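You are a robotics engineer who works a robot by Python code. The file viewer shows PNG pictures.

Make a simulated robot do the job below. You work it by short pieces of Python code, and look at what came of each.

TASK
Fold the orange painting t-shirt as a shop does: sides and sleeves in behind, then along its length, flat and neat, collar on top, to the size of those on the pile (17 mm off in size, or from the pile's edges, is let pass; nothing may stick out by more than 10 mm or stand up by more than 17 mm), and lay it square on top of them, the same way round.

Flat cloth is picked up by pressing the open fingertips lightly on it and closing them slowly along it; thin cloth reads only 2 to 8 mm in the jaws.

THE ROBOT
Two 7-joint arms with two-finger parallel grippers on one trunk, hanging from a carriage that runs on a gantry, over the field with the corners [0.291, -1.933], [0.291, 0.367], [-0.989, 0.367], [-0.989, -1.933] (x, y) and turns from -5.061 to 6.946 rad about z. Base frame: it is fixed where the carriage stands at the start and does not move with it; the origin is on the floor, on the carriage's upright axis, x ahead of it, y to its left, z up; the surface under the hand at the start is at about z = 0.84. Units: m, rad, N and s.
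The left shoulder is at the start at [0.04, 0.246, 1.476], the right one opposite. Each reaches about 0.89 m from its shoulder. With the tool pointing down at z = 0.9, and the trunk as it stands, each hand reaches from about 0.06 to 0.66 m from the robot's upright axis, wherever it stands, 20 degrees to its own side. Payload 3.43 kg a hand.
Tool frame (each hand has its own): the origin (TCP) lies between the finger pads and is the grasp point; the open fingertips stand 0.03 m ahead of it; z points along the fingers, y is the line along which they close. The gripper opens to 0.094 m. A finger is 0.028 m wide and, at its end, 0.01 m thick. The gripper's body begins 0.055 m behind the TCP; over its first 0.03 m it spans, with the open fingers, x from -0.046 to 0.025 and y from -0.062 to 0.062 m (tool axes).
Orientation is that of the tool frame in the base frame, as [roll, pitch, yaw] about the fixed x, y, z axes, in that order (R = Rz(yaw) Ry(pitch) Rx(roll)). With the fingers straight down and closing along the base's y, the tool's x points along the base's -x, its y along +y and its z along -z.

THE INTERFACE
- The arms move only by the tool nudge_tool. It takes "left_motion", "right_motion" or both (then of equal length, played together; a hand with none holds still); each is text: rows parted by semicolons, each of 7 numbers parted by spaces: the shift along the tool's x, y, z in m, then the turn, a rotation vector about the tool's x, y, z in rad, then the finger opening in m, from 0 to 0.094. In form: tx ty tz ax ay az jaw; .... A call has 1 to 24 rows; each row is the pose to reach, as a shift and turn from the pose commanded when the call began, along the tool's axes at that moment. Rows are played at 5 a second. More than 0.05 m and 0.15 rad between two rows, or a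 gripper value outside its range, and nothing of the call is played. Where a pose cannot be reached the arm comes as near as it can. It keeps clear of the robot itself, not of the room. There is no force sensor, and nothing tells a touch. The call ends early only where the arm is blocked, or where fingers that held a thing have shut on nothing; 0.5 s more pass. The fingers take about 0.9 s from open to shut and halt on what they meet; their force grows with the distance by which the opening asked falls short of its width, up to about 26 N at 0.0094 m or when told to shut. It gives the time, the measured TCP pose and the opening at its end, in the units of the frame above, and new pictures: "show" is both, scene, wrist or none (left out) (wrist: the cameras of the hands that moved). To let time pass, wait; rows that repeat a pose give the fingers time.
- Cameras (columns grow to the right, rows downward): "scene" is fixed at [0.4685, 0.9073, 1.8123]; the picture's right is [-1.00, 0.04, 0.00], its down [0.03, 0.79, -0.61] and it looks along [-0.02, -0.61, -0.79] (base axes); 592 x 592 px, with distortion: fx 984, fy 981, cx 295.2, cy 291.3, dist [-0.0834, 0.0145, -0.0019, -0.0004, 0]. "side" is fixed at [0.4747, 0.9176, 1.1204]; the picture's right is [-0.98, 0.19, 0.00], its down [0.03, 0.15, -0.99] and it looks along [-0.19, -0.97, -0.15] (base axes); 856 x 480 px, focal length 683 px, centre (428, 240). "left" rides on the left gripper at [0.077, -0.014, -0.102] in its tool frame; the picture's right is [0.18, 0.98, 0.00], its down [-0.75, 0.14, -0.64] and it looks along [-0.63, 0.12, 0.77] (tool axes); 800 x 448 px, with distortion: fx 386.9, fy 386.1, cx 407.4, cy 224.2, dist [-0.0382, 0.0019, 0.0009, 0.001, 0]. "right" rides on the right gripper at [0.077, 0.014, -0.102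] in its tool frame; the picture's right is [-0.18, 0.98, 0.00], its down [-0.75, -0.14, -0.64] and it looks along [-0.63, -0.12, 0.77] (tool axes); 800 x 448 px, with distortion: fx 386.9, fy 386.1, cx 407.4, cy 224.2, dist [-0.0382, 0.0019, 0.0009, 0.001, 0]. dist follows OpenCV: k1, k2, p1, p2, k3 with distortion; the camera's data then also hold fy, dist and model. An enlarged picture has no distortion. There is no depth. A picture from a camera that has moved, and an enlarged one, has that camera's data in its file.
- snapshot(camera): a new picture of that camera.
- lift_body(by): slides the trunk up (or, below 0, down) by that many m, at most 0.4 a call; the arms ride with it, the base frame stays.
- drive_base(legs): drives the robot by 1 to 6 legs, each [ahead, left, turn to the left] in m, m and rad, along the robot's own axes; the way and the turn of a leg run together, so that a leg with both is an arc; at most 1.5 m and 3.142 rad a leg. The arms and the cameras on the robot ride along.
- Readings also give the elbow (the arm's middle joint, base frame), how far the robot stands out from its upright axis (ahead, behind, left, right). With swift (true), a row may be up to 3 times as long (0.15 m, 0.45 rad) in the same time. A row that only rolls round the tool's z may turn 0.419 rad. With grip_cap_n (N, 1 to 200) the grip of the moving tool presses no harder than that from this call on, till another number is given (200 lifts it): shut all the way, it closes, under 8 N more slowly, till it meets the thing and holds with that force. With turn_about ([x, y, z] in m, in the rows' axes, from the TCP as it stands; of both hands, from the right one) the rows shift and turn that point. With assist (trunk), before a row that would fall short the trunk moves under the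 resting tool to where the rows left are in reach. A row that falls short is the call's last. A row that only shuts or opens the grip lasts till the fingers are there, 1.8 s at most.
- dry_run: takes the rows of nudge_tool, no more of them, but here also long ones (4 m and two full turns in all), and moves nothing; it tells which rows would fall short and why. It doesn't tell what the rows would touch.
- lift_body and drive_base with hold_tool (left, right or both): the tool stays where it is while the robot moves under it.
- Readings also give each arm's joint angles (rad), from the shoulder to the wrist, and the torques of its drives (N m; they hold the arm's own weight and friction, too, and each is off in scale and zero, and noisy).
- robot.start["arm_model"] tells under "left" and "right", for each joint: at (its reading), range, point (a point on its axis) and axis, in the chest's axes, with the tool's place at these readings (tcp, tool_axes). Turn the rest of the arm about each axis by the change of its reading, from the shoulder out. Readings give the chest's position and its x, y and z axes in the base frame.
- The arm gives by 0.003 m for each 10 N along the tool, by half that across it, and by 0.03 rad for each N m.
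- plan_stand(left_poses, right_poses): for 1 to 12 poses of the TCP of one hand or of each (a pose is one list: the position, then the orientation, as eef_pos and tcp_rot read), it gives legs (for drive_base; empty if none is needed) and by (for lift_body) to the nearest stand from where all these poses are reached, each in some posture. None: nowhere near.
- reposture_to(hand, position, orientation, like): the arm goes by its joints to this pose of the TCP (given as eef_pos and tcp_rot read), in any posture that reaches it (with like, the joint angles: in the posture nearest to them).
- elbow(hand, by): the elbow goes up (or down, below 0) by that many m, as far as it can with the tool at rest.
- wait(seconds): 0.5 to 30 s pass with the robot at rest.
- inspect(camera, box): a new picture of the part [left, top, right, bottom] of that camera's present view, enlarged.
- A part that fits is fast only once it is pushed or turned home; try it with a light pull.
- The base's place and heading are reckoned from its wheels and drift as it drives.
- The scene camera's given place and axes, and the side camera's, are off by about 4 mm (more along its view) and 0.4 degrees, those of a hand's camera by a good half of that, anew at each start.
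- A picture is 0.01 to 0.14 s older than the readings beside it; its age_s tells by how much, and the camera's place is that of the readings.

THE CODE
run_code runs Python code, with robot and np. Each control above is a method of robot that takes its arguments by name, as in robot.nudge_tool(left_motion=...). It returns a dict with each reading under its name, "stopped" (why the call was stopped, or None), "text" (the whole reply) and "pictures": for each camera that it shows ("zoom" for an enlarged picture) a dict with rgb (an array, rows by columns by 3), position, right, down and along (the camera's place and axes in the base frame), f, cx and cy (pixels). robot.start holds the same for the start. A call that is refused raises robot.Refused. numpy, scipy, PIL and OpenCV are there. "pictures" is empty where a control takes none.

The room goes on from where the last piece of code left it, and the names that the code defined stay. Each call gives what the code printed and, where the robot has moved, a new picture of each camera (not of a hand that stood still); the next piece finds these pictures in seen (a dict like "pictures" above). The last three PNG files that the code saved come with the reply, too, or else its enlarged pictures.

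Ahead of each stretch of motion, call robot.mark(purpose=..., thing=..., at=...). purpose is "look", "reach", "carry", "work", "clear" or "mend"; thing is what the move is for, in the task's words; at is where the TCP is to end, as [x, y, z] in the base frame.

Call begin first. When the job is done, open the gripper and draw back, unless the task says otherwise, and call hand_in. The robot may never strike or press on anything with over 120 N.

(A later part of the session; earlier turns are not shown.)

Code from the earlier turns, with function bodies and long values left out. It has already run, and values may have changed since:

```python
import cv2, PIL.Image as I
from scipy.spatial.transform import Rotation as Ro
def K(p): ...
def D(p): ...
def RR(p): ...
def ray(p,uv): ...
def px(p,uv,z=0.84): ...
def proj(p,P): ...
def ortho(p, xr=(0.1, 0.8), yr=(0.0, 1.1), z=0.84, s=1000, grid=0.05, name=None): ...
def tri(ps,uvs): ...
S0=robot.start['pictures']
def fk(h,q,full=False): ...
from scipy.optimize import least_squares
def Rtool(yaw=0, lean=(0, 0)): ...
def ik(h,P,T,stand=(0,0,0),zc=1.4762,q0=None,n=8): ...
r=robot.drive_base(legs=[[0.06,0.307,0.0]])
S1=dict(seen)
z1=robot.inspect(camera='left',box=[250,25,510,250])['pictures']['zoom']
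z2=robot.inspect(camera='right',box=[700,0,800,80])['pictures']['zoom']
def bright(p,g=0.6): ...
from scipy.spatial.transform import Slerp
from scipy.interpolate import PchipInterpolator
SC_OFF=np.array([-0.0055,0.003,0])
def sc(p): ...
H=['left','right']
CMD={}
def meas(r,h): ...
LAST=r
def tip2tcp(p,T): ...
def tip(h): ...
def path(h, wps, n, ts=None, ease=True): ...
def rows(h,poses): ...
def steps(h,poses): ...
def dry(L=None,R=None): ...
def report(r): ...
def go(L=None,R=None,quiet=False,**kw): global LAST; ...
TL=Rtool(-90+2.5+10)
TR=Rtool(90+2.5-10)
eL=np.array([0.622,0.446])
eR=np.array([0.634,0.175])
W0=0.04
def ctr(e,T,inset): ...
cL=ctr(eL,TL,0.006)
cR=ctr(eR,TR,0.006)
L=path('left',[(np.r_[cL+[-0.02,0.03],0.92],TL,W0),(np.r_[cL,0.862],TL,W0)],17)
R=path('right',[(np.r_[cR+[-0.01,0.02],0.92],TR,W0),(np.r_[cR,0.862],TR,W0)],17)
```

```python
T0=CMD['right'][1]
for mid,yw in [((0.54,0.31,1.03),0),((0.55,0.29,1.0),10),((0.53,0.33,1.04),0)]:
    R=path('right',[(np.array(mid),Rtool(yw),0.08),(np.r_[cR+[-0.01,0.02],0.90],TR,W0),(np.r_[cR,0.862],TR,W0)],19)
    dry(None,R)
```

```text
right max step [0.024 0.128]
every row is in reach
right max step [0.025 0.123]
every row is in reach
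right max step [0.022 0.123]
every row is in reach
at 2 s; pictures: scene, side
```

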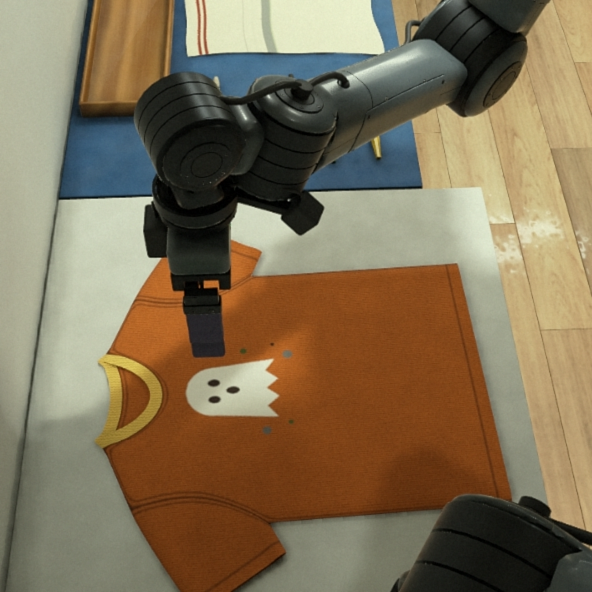

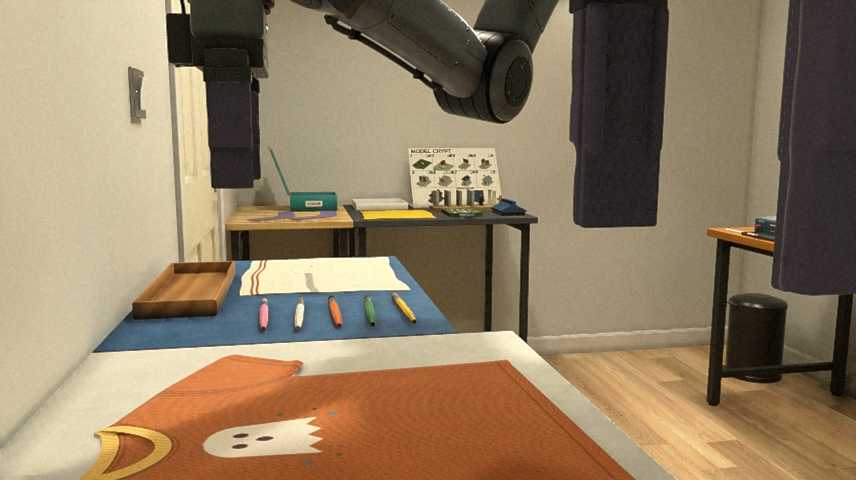

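```python
def flipseq(h):
    s=1 if h=='left' else -1; c=cL if s>0 else cR; T=TL if s>0 else TR; y=0.295+s*0.132
    pre=[(np.array((0.55,0.29,1.0)),Rtool(10),0.08)] if s<0 else [(np.array((0.48,0.6,1.0)),Rtool(-35),0.08)]
    f=lambda x,z,l:(np.array([x,y,z]),Rtool(-s*88,(l,0)),0.0)
    return pre+[(np.r_[c,0.9],T,W0),(np.r_[c,0.84],T,W0),f(0.60,0.95,10),f(0.62,1.1,30),f(0.66,1.27,50),f(0.58,1.2,50),f(0.45,1.08,50),f(0.33,0.96,45),f(0.23,0.86,40)]
dry(flipseq('left'),flipseq('right'))
```

```text
left max step [0.222 0.742]
right max step [0.177 1.265]
every row is in reach
at 2 s; pictures: scene, side
```

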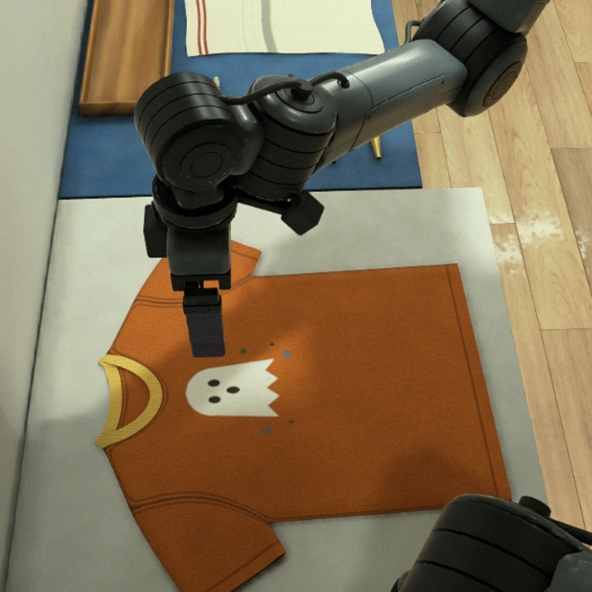

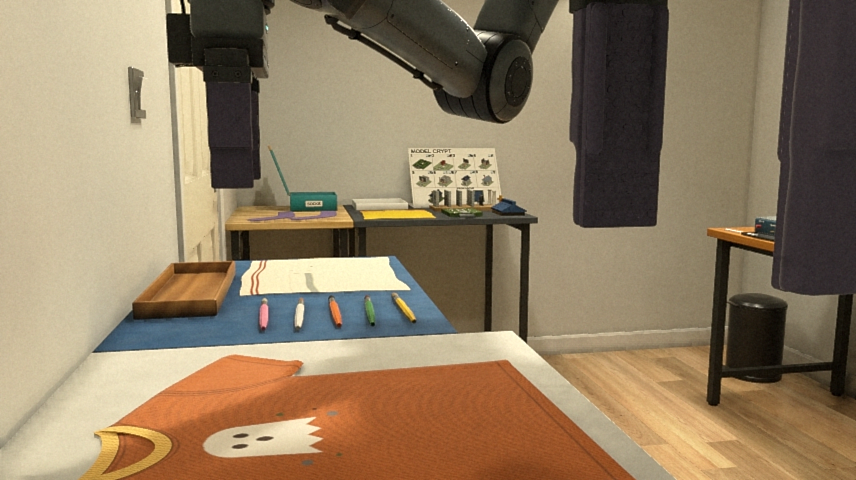

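```python
L=path('left',[(np.r_[cL+[-0.02,0.03],0.92],TL,W0),(np.r_[cL,0.858],TL,W0)],18)
R=path('right',[(np.array((0.55,0.29,1.0)),Rtool(10),0.08),(np.r_[cR+[-0.005,0.01],0.89],TR,W0),(np.r_[cR,0.858],TR,W0)],18)
print(steps('left',L),steps('right',R))
robot.mark(purpose='reach',thing='orange painting t-shirt',at=[cL[0],cL[1],0.87])
r=go(L,R)
```

```text
(np.float64(0.033679081892510176), 0.11708814802412894) (np.float64(0.026210899949273583), 0.12713362111311424)
t 6.4 stopped None chest [0.0602, 0.3075, 1.4757]
left tip [0.5973 0.4415 0.8587] err mm [0.6 1.2 0.7] rot err [-0.003 -0.002  0.003] jaw 0.0391 q [1.215, 0.099, -2.206, 0.824, -0.831, 0.143, 1.119] tq [30.81, -1.89, 3.55, -1.69, 0.1, -0.01, 0.04]
right tip [0.6086 0.1791 0.8583] err mm [0.4 0.7 0.3] rot err [ 0.  0. -0.] jaw 0.0401 q [0.469, -0.037, -0.244, 0.887, -0.344, -1.34, -0.869] tq [18.41, -0.77, 0.67, 8.04, 0.09, 0.15, -0.16]
at 6 s; pictures: scene, right, left, side
```

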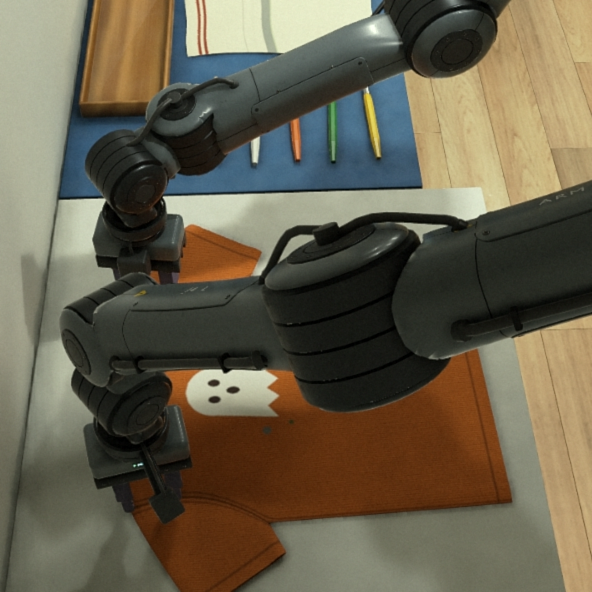

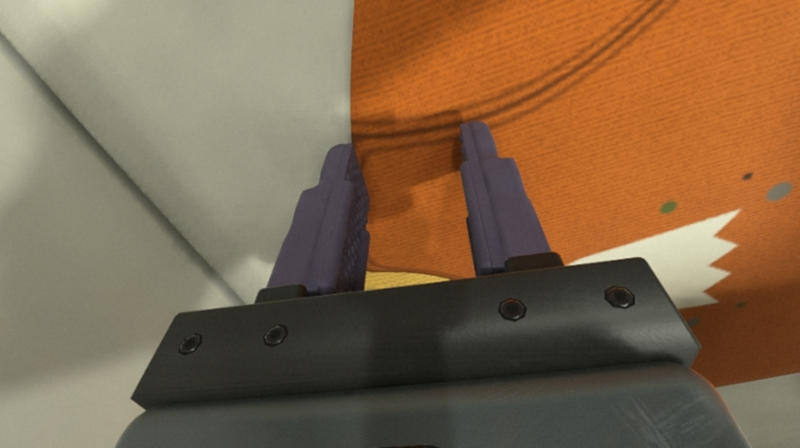

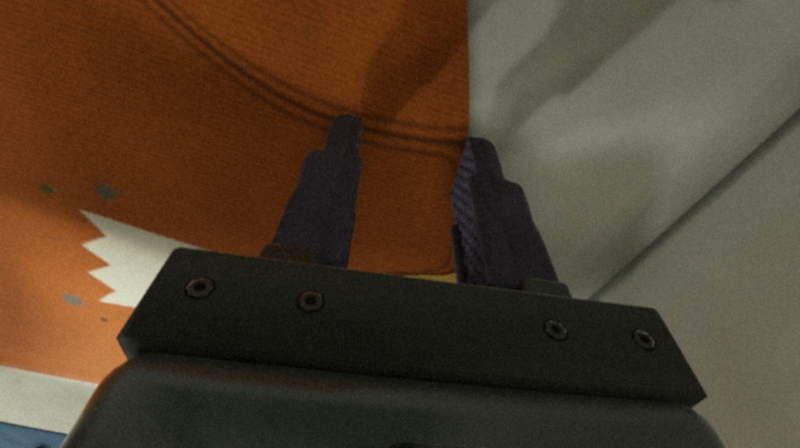

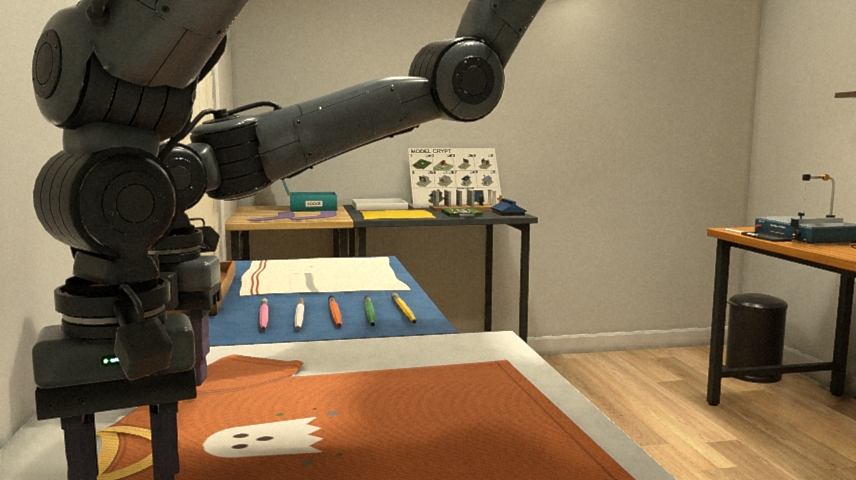

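```python
S2=dict(seen)
print(tri([S2['right'],S2['left']],[(668.5,207),(72,299)]))
print('blue R',tri([S2['right'],S2['left']],[(779,191),(72,299)]))
print('green R',tri([S2['right'],S1['right'],S0['right']],[(668.5,207),(285,23),(635,27)]))
print('blue L',tri([S2['left'],S0['left'],S1['left']],[(105,191),(311,163),(4,65)]))
def foot(h,im,xr,yr,s,pose=None,col=(0,255,0)):
    p,T,j=pose if pose else (tip(h),CMD[h][1],CMD[h][2])
    for sg in (1,-1):
        c=[p+T[:,0]*a+T[:,1]*sg*(j/2+b) for a,b in ((-.014,0),(.014,0),(.014,.01),(-.014,.01))]
        cv2.polylines(im,[np.array([[(yr[1]-q[1])*s,(xr[1]-q[0])*s] for q in c]).round().astype(np.int32)],True,col,1)
def look(h,p=None,z=0.843,half=0.08,s=3000,pose=None):
    p=p or seen[h]; t=pose[0] if pose else tip(h); xr=(t[0]-half,t[0]+half); yr=(t[1]-half,t[1]+half)
    im=ortho(bright(p,0.75),xr,yr,z,s,grid=0.02); foot(h,im,xr,yr,s,pose); return im[:int(2*half*s)-1,:int(2*half*s)-1]
I.fromarray(np.hstack([look('left'),look('right')])).save('a.png')
```

```text
(array([0.47080923, 0.26983899, 0.83770278]), [np.float64(0.020867139869090532), np.float64(0.0208671398690906)])
blue R (array([0.4468871 , 0.25841976, 0.8422006 ]), [np.float64(0.0007719602829609158), np.float64(0.0007719602829608308)])
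green R (array([0.49961011, 0.25231687, 0.84286289]), [np.float64(0.00174322825479793), np.float64(0.0016699261473229873), np.float64(0.0006210156034916731)])
blue L (array([0.47330787, 0.35746843, 0.84042599]), [np.float64(0.0004705346458785417), np.float64(0.00018186630280834013), np.float64(0.0003173413925326166)])
at 6 s; pictures: a.png
```

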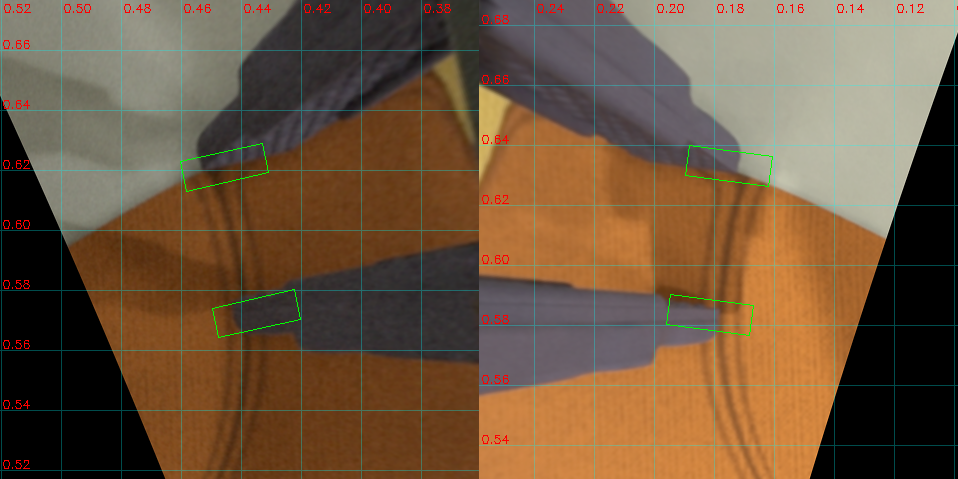

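```python
cL=cL+[-0.002,0]; cR=cR+[-0.003,0]
L=path('left',[(np.r_[cL,0.839],TL,W0)],4); R=path('right',[(np.r_[cR,0.839],TR,W0)],4)
r=go(L,R)
```

```text
t 7.6 stopped None chest [0.0605, 0.3073, 1.4759]
left tip [0.5958 0.4404 0.842 ] err mm [1.2 0.1 3. ] rot err [-0.003  0.001  0.003] jaw 0.0393 q [1.168, 0.063, -2.22, 0.733, -0.813, 0.169, 1.094] tq [26.61, -1.28, 2.66, -1.85, 0.48, -0.3, 0.04]
right tip [0.6064 0.1788 0.8419] err mm [1.2 0.4 2.9] rot err [ 0.     0.002 -0.   ] jaw 0.0403 q [0.485, -0.037, -0.265, 0.815, -0.325, -1.283, -0.874] tq [16.86, -0.81, 0.9, 5.58, 0.0, 0.38, -0.21]
at 8 s; pictures: scene, right, left, side
```

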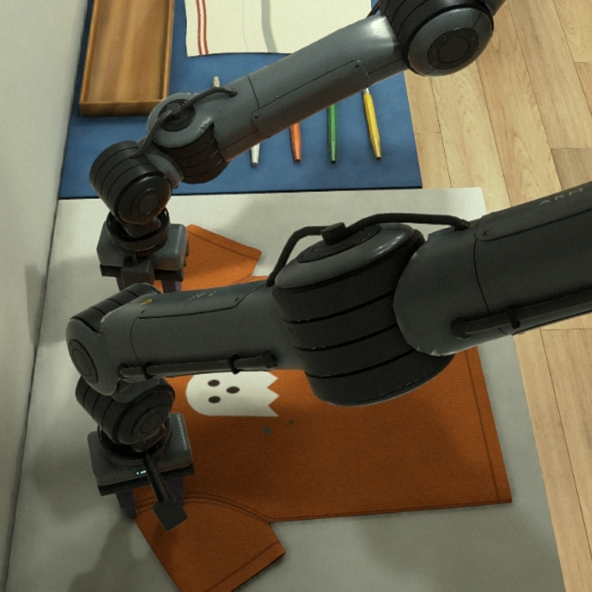

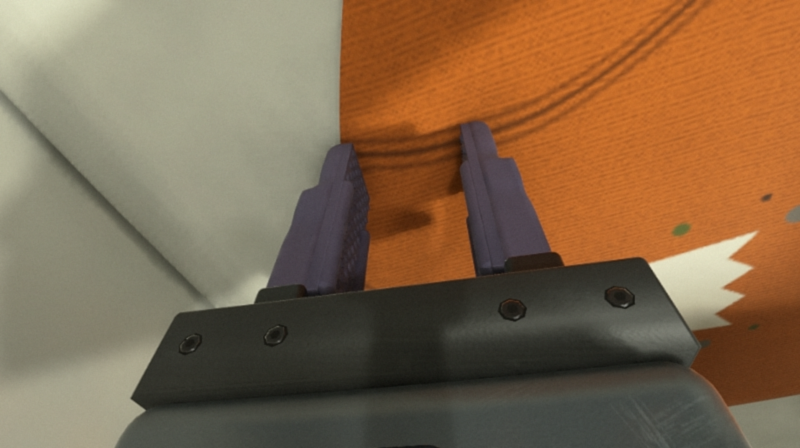

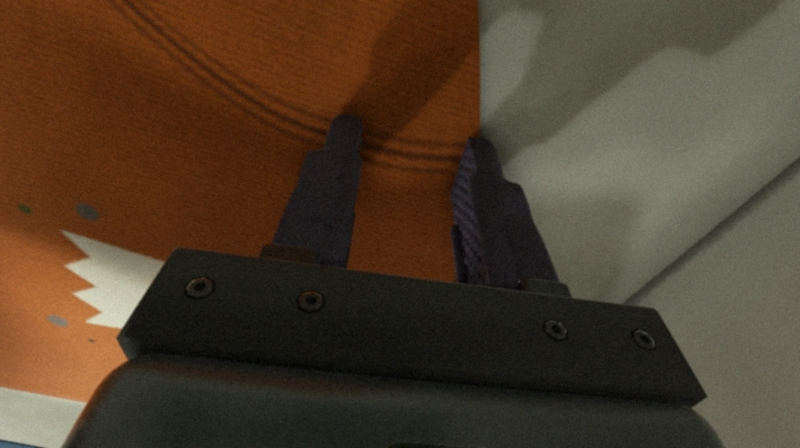

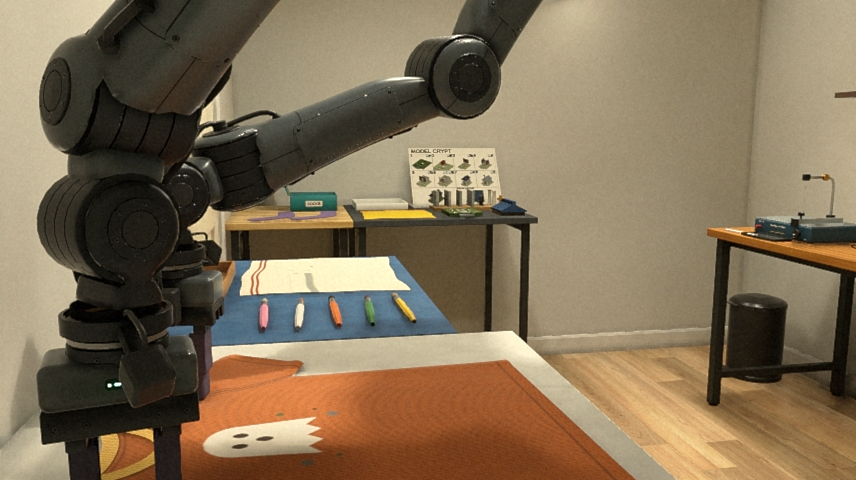

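```python
js=[0.035,0.030,0.025,0.020,0.014,0.0,0.0]
L=[(np.r_[cL,0.8395],TL,j) for j in js]; R=[(np.r_[cR,0.8395],TR,j) for j in js]
r=go(L,R)
```

```text
t 15.2 stopped None chest [0.0606, 0.3073, 1.4756]
left tip [0.5966 0.4392 0.8423] err mm [ 2.  -1.2  2.8] rot err [ 0.    -0.    -0.002] jaw 0.0055 q [1.166, 0.056, -2.22, 0.724, -0.819, 0.171, 1.089] tq [28.21, -0.67, 2.55, -1.56, -0.15, -0.13, 0.09]
right tip [0.6068 0.1798 0.842 ] err mm [1.6 1.3 2.5] rot err [ 0.004 -0.001  0.002] jaw 0.007 q [0.485, -0.038, -0.262, 0.817, -0.328, -1.281, -0.874] tq [16.26, -0.08, 0.78, 5.66, 0.01, 0.19, -0.2]
at 15 s; pictures: scene, right, left, side
```

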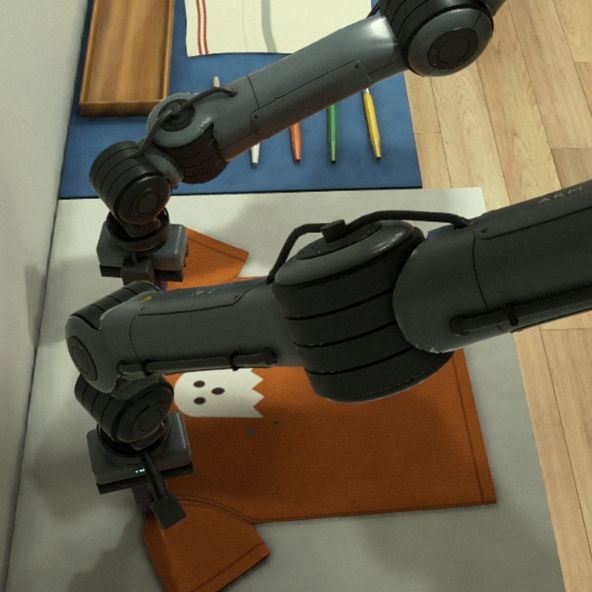

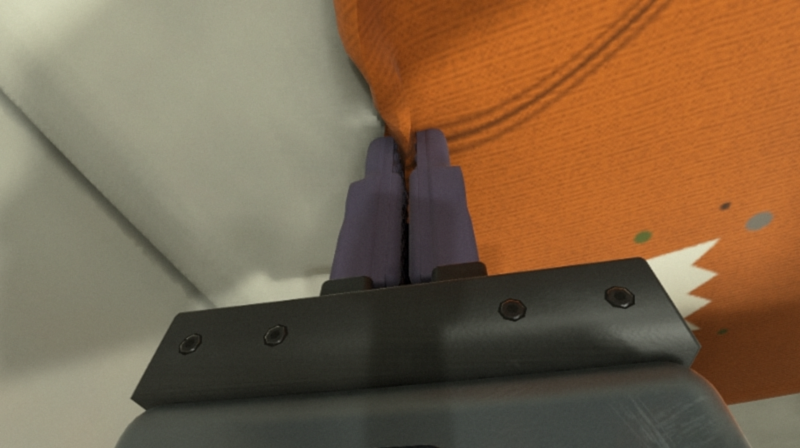

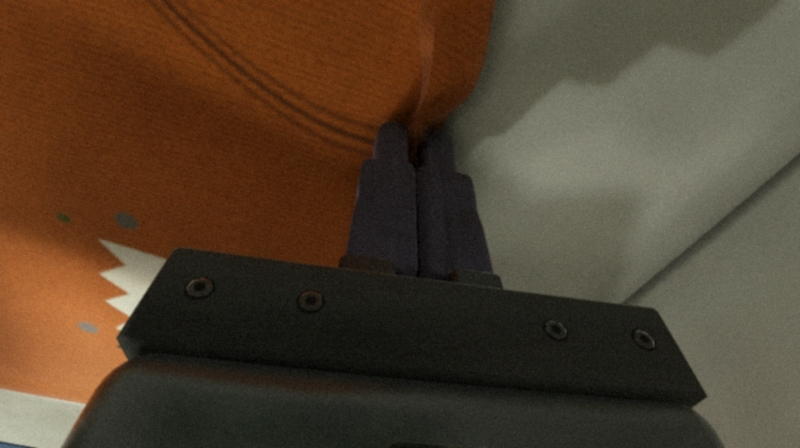

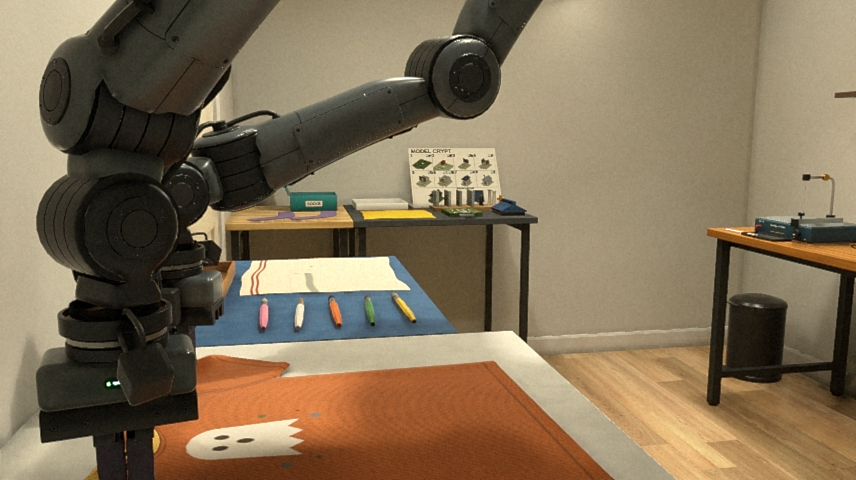

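```python
YC=0.295; HS=0.129
def fp(s,x,z,l,dy=0,yc=None,hs=None): return (np.array([x,(YC if yc is None else yc)+s*(HS if hs is None else hs),z]),Rtool(-s*(90+dy),(l,0)),0.0)
L=path('left',[(np.array([0.592,0.436,0.90]),Rtool(-79,(2,0)),0),fp(1,0.59,1.06,20,-4,yc=0.302),fp(1,0.625,1.243,45)],20)
R=path('right',[(np.array([0.602,0.178,0.90]),Rtool(83,(2,0)),0),fp(-1,0.594,1.06,20,-4,yc=0.302),fp(-1,0.625,1.243,45)],20)
dry(L,R)
robot.mark(purpose='work',thing='orange painting t-shirt',at=[0.60,0.424,1.264])
r=go(L,R)
```

```text
left max step [0.027 0.063]
right max step [0.027 0.063]
every row is in reach
t 19.7 stopped None chest [0.0602, 0.3073, 1.4763]
left tip [0.6255 0.4246 1.2436] err mm [0.5 0.7 0.6] rot err [-0.005 -0.    -0.002] jaw 0.0034 q [1.913, 0.501, -1.988, 2.051, -1.161, -0.63, 1.501] tq [27.66, -0.44, 6.79, -1.88, -0.2, -0.56, 0.05]
right tip [0.6255 0.1664 1.2426] err mm [ 0.6  0.3 -0.3] rot err [0.002 0.004 0.002] jaw 0.0036 q [0.311, 0.058, -0.222, 2.126, -0.536, -1.667, -0.813] tq [15.83, 0.81, 1.48, 7.1, 0.62, 0.56, -0.19]
at 20 s; pictures: scene, right, left, side
```

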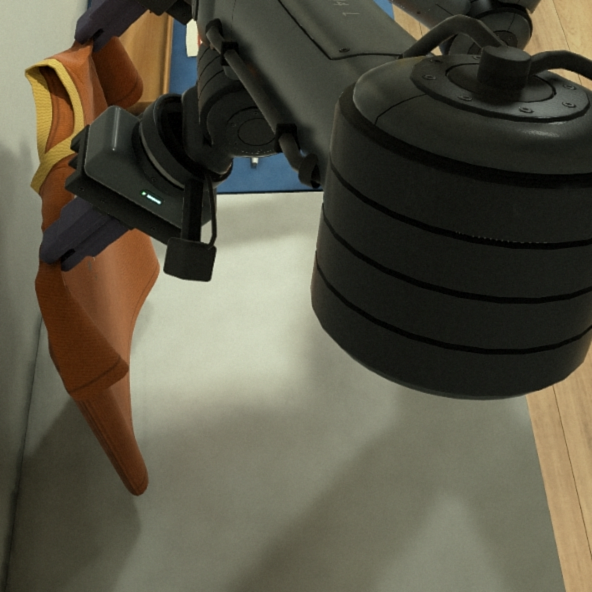

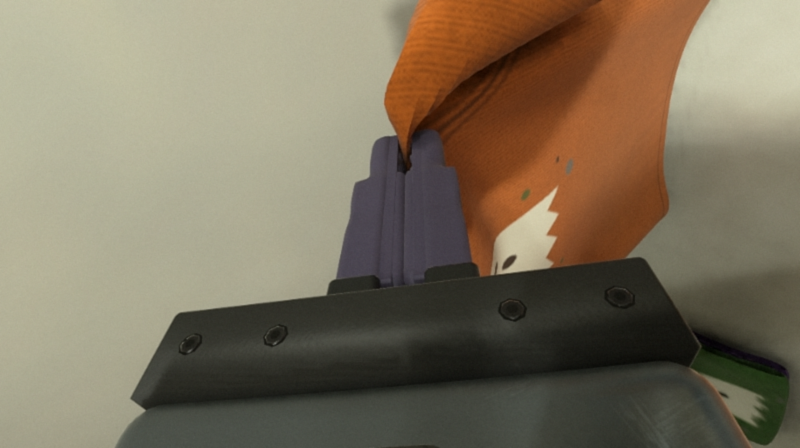

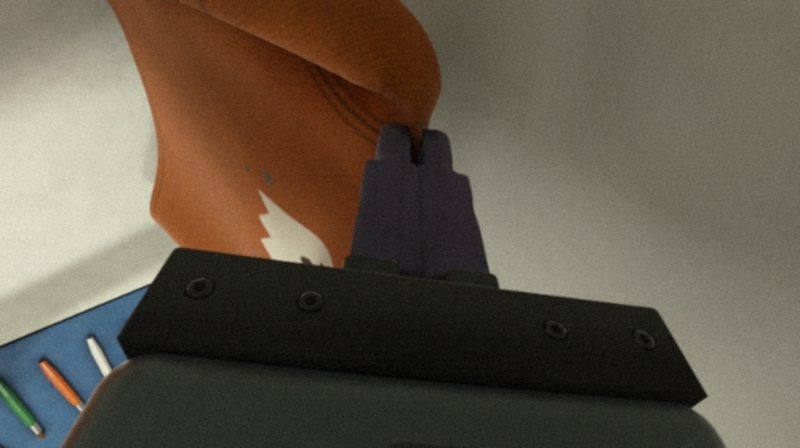

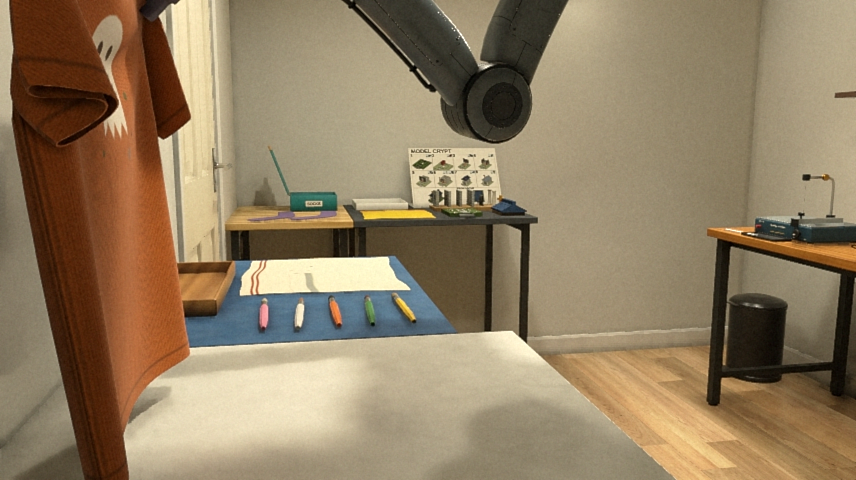

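```python
S3=dict(seen)
a=robot.inspect(camera='side',box=[0,0,300,170])
b=robot.inspect(camera='scene',box=[0,200,300,520])
c=robot.inspect(camera='scene',box=[0,0,220,220])
print('hem right corner',tri([S3['side'],S3['left']],[(189,353),(151,213)]))
print('hem left corner',tri([sc(S3['scene']),S3['right']],[(141,494),(667,210)]))
print('left cuff top',tri([sc(S3['scene']),S3['side']],[(129,368),(117,101)]))
print('left cuff bottom',tri([sc(S3['scene']),S3['side']],[(73,396),(62,146)]))
```

```text
hem right corner (array([0.59892115, 0.15255365, 0.88217017]), [np.float64(0.0016197831728454952), np.float64(0.0016197831728455474)])
hem left corner (array([0.60390794, 0.44486571, 0.8634893 ]), [np.float64(0.0032303789017855324), np.float64(0.0032303789017852566)])
left cuff top (array([0.58054728, 0.46732009, 1.14085881]), [np.float64(0.0001511599851000988), np.float64(0.00015115998510016967)])
left cuff bottom (array([0.62122707, 0.47362769, 1.1144089 ]), [np.float64(0.009493531774054152), np.float64(0.009493531774054393)])
at 25 s; pictures: 027_zoom.png, 028_zoom.png, 029_zoom.png
```

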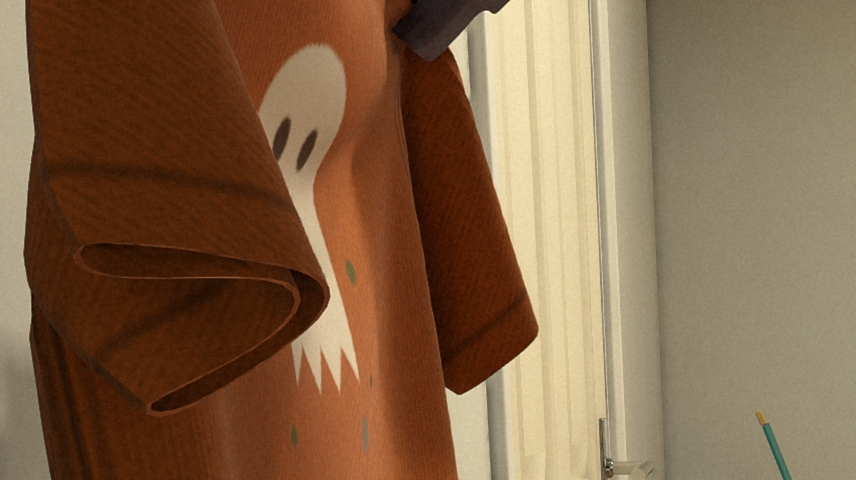

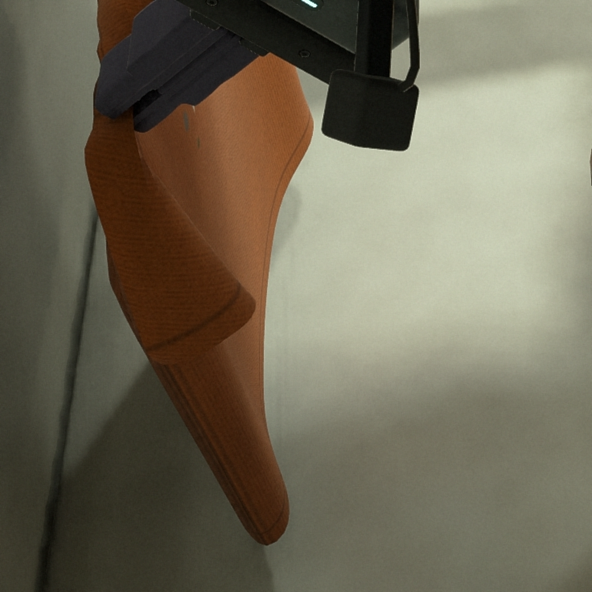

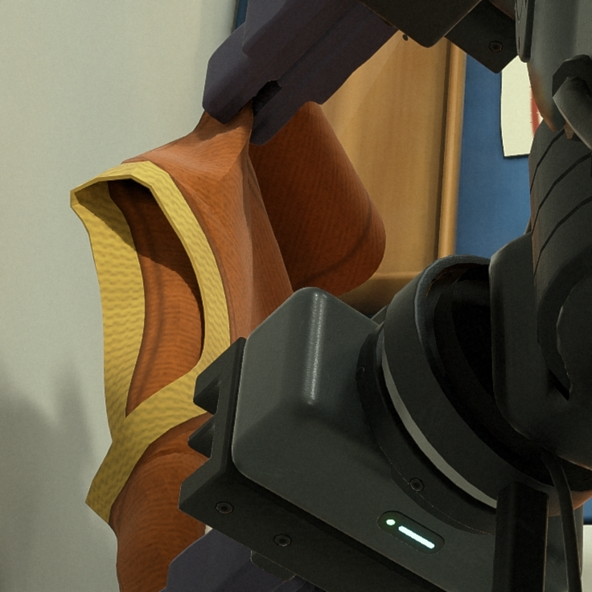

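```python
def lay1(s): return [fp(s,0.585,1.205,45),fp(s,0.50,1.135,42),fp(s,0.36,1.0,35,5)]
L=path('left',lay1(1),16); R=path('right',lay1(-1),16)
dry(L+[fp(1,0.23,0.85,30,8)],R+[fp(-1,0.23,0.85,30,8)])
robot.mark(purpose='work',thing='orange painting t-shirt',at=[0.215,0.424,0.875])
r=go(L,R)
```

```text
left max step [0.196 0.102]
right max step [0.196 0.102]
left hand would fall short: row 17 (row 17: joint 3, 5 at its end (1 is at the shoulder); short by 0.185 m and 0.087 rad; another posture of the arm reaches the last pose; with assist the robot looks for a place from which the rows are in reach)
t 28.5 stopped None chest [0.0603, 0.3073, 1.4763]
left tip [0.3612 0.4239 1.    ] err mm [1.3 0.  0. ] rot err [-0.003  0.004 -0.   ] jaw 0.0034 q [1.466, -0.208, -2.557, 2.211, -1.45, -1.011, 2.635] tq [19.68, -0.98, 2.83, 4.35, -1.34, -0.06, 0.06]
right tip [0.36   0.1665 0.9999] err mm [-0.1  0.5 -0.2] rot err [ 0.001 -0.003  0.   ] jaw 0.0036 q [0.899, 0.731, -1.881, 2.285, -0.881, -1.478, 1.025] tq [11.06, 4.78, 5.34, 5.45, 0.35, -0.45, -0.27]
at 29 s; pictures: scene, right, left, side
```

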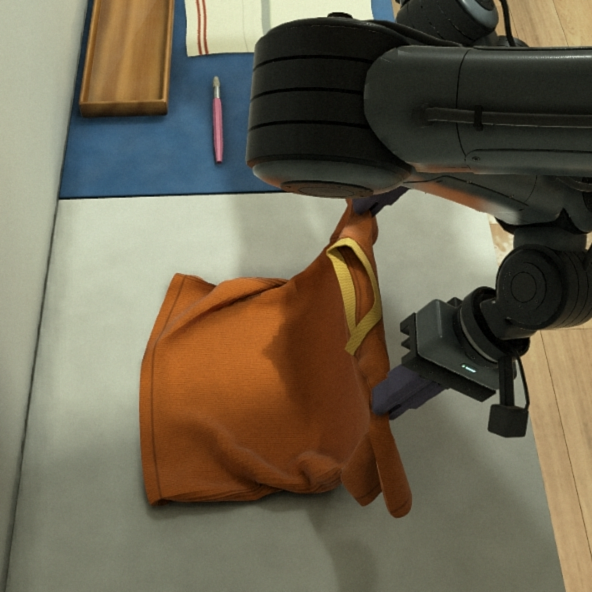

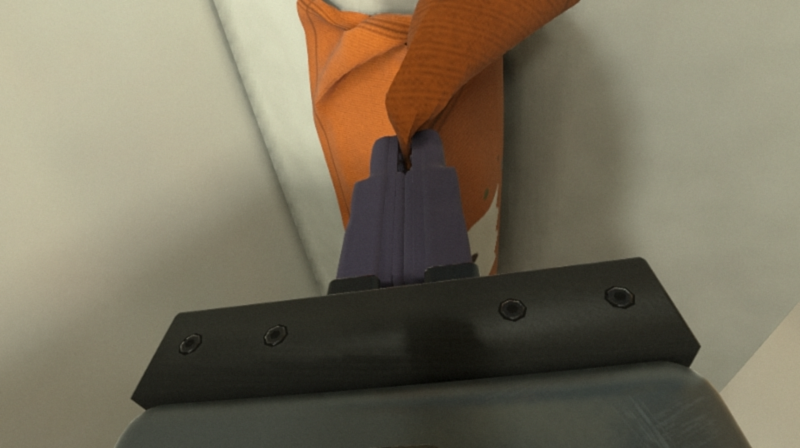

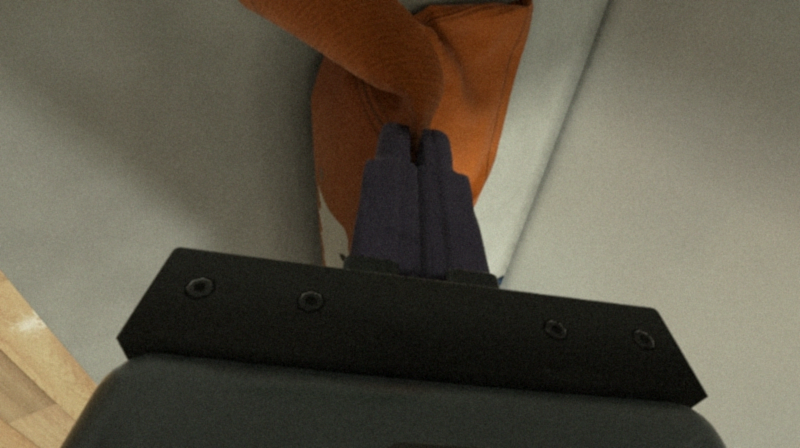

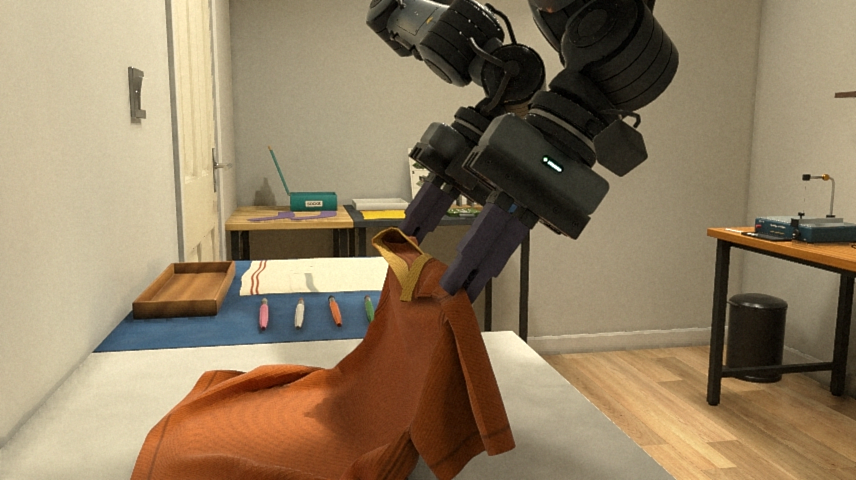

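```python
S4=dict(seen)
a=robot.inspect(camera='scene',box=[120,220,440,540])
b=robot.inspect(camera='side',box=[120,220,560,480])
st=(0.0603,0.3073,0.002)
for x,z,l,dy in [(0.36,1.0,35,5),(0.23,0.85,30,8),(0.23,0.85,10,8)]:
    p,T,j=fp(1,x,z,l,dy)
    q,e,er,m,el=ik('left',tip2tcp(p,T),T,st,n=6); print(q.round(2),round(e,4),round(m,2),el.round(2))
print(r['left_elbow'],r['right_elbow'])
# self-motion of the left arm at the present pose
p,T,j=fp(1,0.36,1.0,35,5); P=tip2tcp(p,T)-[st[0],st[1],1.4763]
q=np.array(r['left_joint angles'])
for q3 in np.arange(-2.5,-0.6,0.2):
    def f(v):
        qq=np.r_[v[:2],q3,v[2:]]; a,t=fk('left',qq); return np.r_[(a-P)*5,Ro.from_matrix(t@T.T).as_rotvec()]
    s=least_squares(f,np.r_[q[:2],q[3:]]); q=np.r_[s.x[:2],q3,s.x[2:]]
    print(q.round(2),round(s.cost,6),(fk('left',q,True)[2][3]+[st[0],st[1],1.4763]).round(2))
```

```text
[ 0.74  0.71 -1.72  2.26 -0.81 -1.52  0.83] 0.0 0.25 [0.28 0.75 1.27]
[-0.45  0.48 -1.13  1.85  0.98 -0.69 -1.41] 0.0 0.49 [-0.03  0.69  1.19]
[-0.1   0.68 -1.26  1.97  0.22 -1.24 -0.59] 0.0 0.55 [0.08 0.74 1.19]
[0.423, 0.467, 1.416] [0.308, -0.142, 1.3]
[ 1.41 -0.13 -2.5   2.2  -1.56 -1.04  2.64] 0.0 [0.42 0.49 1.4 ]
[ 1.22  0.08 -2.3   2.17 -1.85 -1.16  2.59] 0.0 [0.41 0.56 1.34]
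[ 1.    0.2  -2.1   2.13 -2.23 -1.27  2.7 ] 0.0 [0.38 0.6  1.28]
[ 0.77  0.27 -1.9   2.09 -2.72 -1.35  2.96] 0.000358 [0.33 0.62 1.23]
[ 0.73  0.71 -1.7   2.26 -0.84 -1.52  0.85] 0.0 [0.28 0.75 1.27]
[ 0.58  0.67 -1.5   2.24 -1.19 -1.55  1.04] 0.0 [0.26 0.74 1.24]
[ 0.42  0.61 -1.3   2.21 -1.49 -1.6   1.18] 0.0 [0.23 0.72 1.21]
[ 0.26  0.54 -1.1   2.19 -1.73 -1.66  1.24] 0.0 [0.19 0.7  1.19]
[ 0.1   0.45 -0.9   2.17 -1.93 -1.73  1.24] 0.0 [0.15 0.68 1.16]
[-0.06  0.32 -0.7   2.15 -2.11 -1.82  1.2 ] 0.0 [0.11 0.64 1.15]
at 33 s; pictures: 033_zoom.png, 034_zoom.png
```

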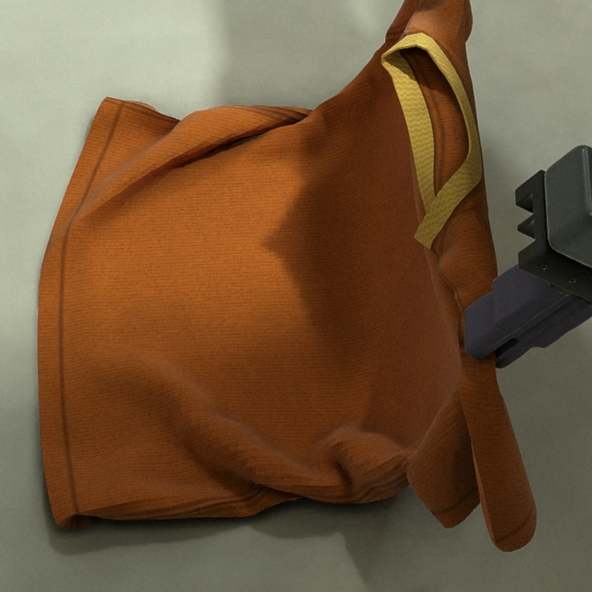

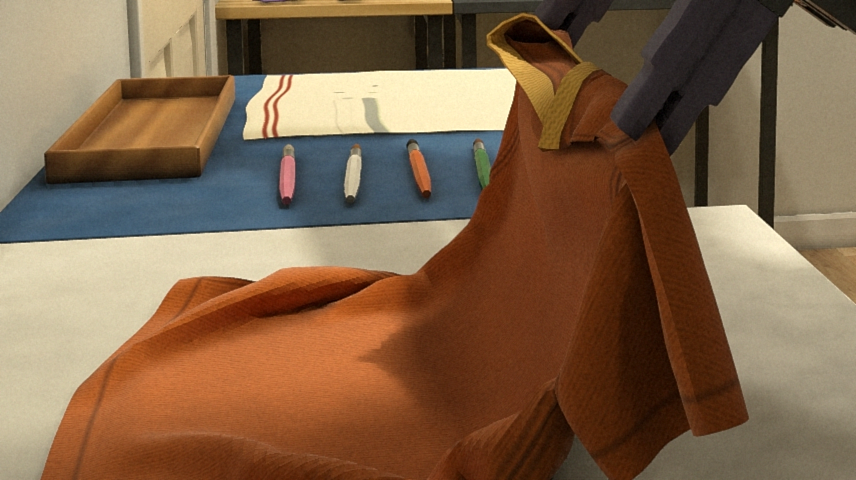

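```python
def selfmotion(h,pose,q,st,zc,q3s):
    p,T,j=pose; Rb=Ro.from_euler('z',st[2]).as_matrix(); P=Rb.T@(tip2tcp(p,T)-[st[0],st[1],zc]); T=Rb.T@T; q=np.array(q,float)
    for q3 in q3s:
        def f(v):
            qq=np.r_[v[:2],q3,v[2:]]; a,t=fk(h,qq); return np.r_[(a-P)*5,Ro.from_matrix(t@T.T).as_rotvec()]
        s=least_squares(f,np.r_[q[:2],q[3:]]); q=np.r_[s.x[:2],q3,s.x[2:]]
        print('  ',q.round(2),round(s.cost,6),(Rb@fk(h,q,True)[2][3]+[st[0],st[1],zc]).round(2))
for pose in [fp(1,0.33,0.97,10,5),fp(1,0.30,0.94,0,5),fp(1,0.23,0.85,0,5)]:
    print(pose[0]); selfmotion('left',pose,r['left_joint angles'],st,1.4763,np.arange(-2.5,-0.8,0.25))
for l in [0,10,20]:
    L=path('left',[fp(1,0.31,0.95,l,6),fp(1,0.228,0.85,l,8)],10); R=path('right',[fp(-1,0.31,0.95,l,6),fp(-1,0.228,0.85,l,8)],10)
    dry(L,R)
```

```text
[0.33  0.424 0.97 ]
   [ 1.59  0.11 -2.5   2.19 -0.79 -0.63  1.8 ] 0.0 [0.44 0.57 1.46]
   [ 1.39  0.34 -2.25  2.17 -1.05 -0.71  1.66] 0.0 [0.42 0.64 1.4 ]
   [ 1.18  0.47 -2.    2.15 -1.25 -0.79  1.57] 0.0 [0.39 0.68 1.34]
   [ 0.97  0.54 -1.75  2.13 -1.43 -0.87  1.5 ] 0.0 [0.35 0.7  1.3 ]
   [ 0.75  0.56 -1.5   2.11 -1.6  -0.96  1.45] 0.0 [0.31 0.71 1.26]
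   [ 0.54  0.53 -1.25  2.09 -1.79 -1.05  1.42] 0.0 [0.27 0.7  1.22]
   [ 0.34  0.44 -1.    2.06 -2.05 -1.15  1.44] 0.0 [0.22 0.67 1.18]
[0.3   0.424 0.94 ]
   [ 1.52  0.16 -2.5   2.1  -0.72 -0.47  1.66] 0.0 [0.44 0.59 1.43]
   [ 1.33  0.36 -2.25  2.08 -0.97 -0.56  1.53] 0.0 [0.41 0.65 1.38]
   [ 1.13  0.49 -2.    2.06 -1.17 -0.64  1.44] 0.0 [0.38 0.69 1.33]
   [ 0.92  0.55 -1.75  2.04 -1.34 -0.73  1.36] 0.0 [0.34 0.71 1.29]
   [ 0.71  0.57 -1.5   2.02 -1.5  -0.82  1.31] 0.0 [0.3  0.71 1.25]
   [ 0.51  0.54 -1.25  2.   -1.67 -0.91  1.26] 0.0 [0.26 0.7  1.21]
   [ 0.32  0.46 -1.    1.97 -1.88 -1.03  1.25] 0.0 [0.22 0.68 1.18]
[0.23  0.424 0.85 ]
   [ 1.16  0.18 -2.5   1.92 -0.69 -0.68  1.52] 0.0 [0.4  0.6  1.32]
   [ 1.    0.38 -2.25  1.9  -0.83 -0.78  1.32] 0.0 [0.36 0.66 1.28]
   [ 0.81  0.51 -2.    1.89 -0.93 -0.87  1.15] 0.0 [0.31 0.69 1.25]
   [ 0.61  0.58 -1.75  1.88 -1.   -0.96  0.99] 0.0 [0.27 0.71 1.23]
   [ 0.41  0.62 -1.5   1.88 -1.05 -1.04  0.83] 0.0 [0.22 0.72 1.21]
   [ 0.2   0.62 -1.25  1.88 -1.06 -1.13  0.64] 0.0 [0.17 0.72 1.19]
   [-0.01  0.58 -1.    1.88 -1.   -1.22  0.39] 0.0 [0.11 0.72 1.18]
left max step [0.035 0.133]
right max step [0.035 0.133]
every row is in reach
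left max step [0.031 0.109]
right max step [0.031 0.109]
every row is in reach
left max step [0.027 0.078]
right max step [0.027 0.078]
every row is in reach
at 34 s; pictures: scene, side
```

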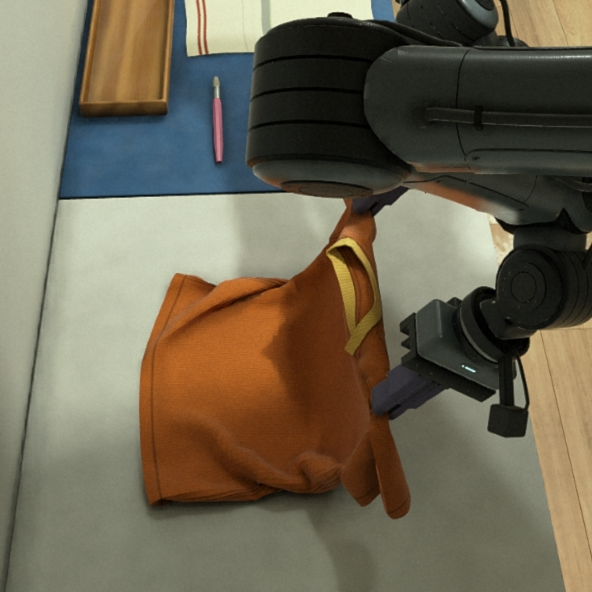

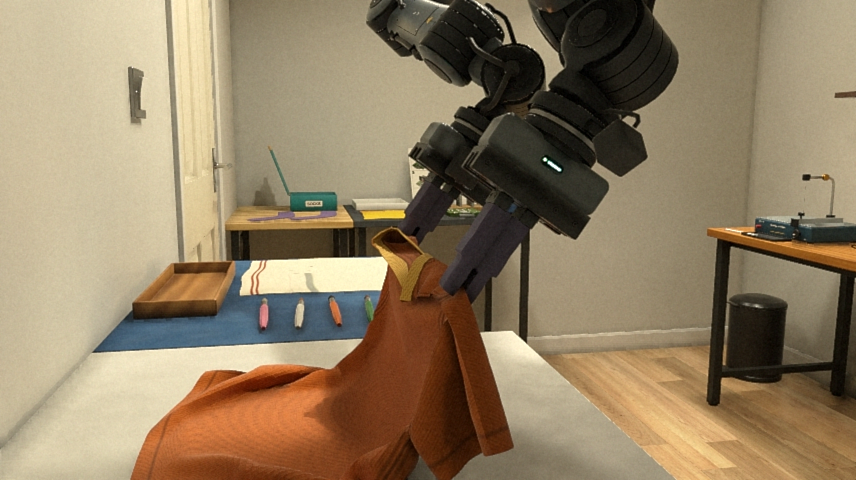

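```python
def fq(s,x,z,l,dy=0,out=0,hs=None): return (np.array([x,YC+s*(HS if hs is None else hs),z]),Rtool(-s*(90+dy),(l,s*out)),0.0)
L=path('left',[fq(1,0.275,0.945,15,5,6)],7); R=path('right',[fq(-1,0.275,0.945,15,5,6)],7)
dry(L,R)
r=go(L,R)
```

```text
left max step [0.017 0.07 ]
right max step [0.017 0.07 ]
every row is in reach
t 36.5 stopped None chest [0.0602, 0.3073, 1.4761]
left tip [0.2755 0.4237 0.9459] err mm [ 0.5 -0.2  0.9] rot err [-0.006 -0.001  0.003] jaw 0.0034 q [1.344, -0.059, -2.449, 2.149, -1.213, -0.791, 2.204] tq [18.38, -1.91, 3.39, 4.65, -0.77, -0.01, 0.07]
right tip [0.2752 0.1654 0.9457] err mm [ 0.2 -0.8  0.7] rot err [ 0.006 -0.003  0.003] jaw 0.0034 q [-0.079, 0.702, -0.972, 2.222, -0.675, -1.538, 0.126] tq [3.92, 6.11, 2.53, 8.1, 0.27, -0.14, -0.2]
at 37 s; pictures: scene, right, left, side
```

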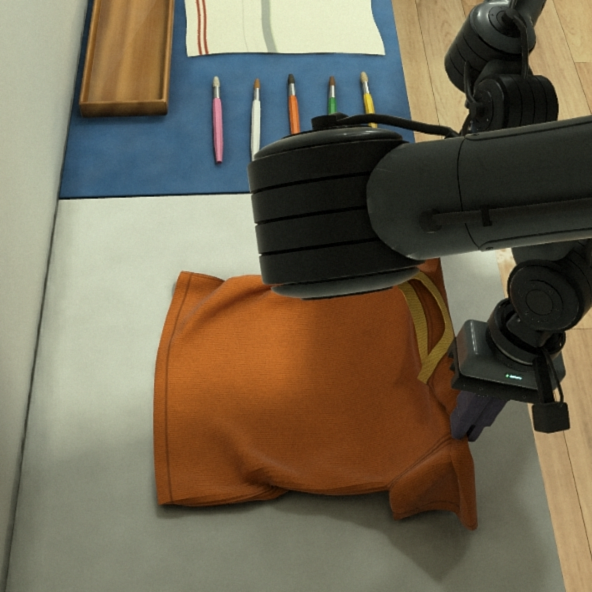

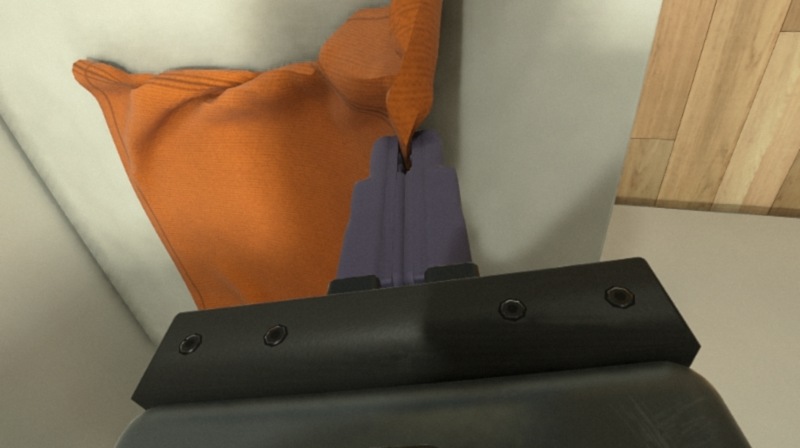

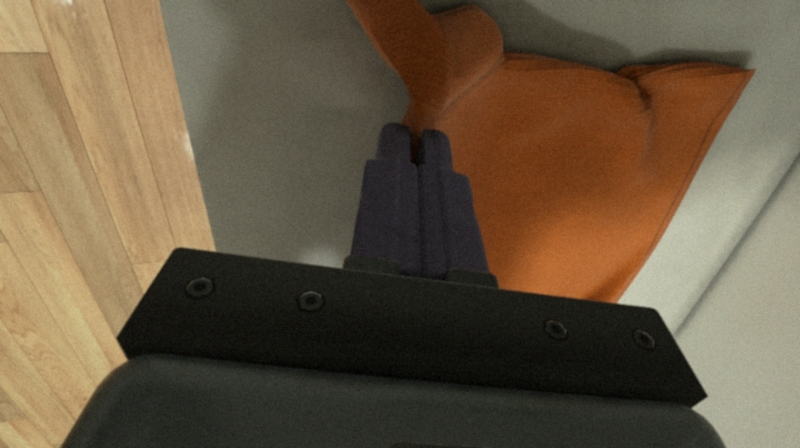

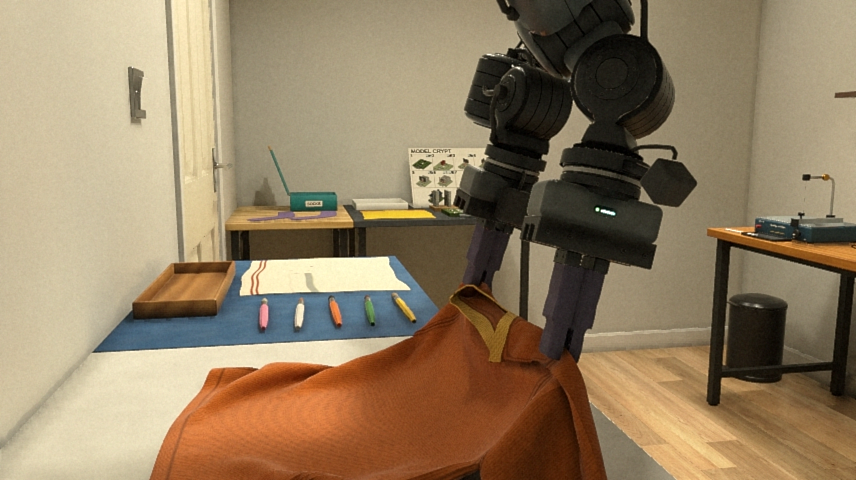

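```python
L=path('left',[fq(1,0.245,0.895,12,3,8),fq(1,0.228,0.852,10,3,4)],9); R=path('right',[fq(-1,0.245,0.895,12,3,8),fq(-1,0.228,0.852,10,3,4)],9)
dry(L,R)
r=go(L,R)
```

```text
left max step [0.015 0.025]
right max step [0.015 0.025]
every row is in reach
t 40.2 stopped None chest [0.0602, 0.3074, 1.4765]
left tip [0.2289 0.4242 0.8527] err mm [0.7 0.1 0.6] rot err [ 0.003 -0.006  0.001] jaw 0.0034 q [1.026, 0.155, -2.402, 1.902, -0.976, -0.951, 1.737] tq [16.27, -2.14, 3.14, 5.96, -0.46, -0.04, 0.11]
right tip [0.2283 0.1654 0.8528] err mm [ 0.3 -0.6  0.8] rot err [ 0.001  0.001 -0.002] jaw 0.0034 q [0.333, 0.731, -1.597, 1.976, -0.517, -1.274, 0.452] tq [5.84, 5.22, 3.21, 6.95, 0.06, -0.26, -0.21]
at 40 s; pictures: scene, right, left, side
```

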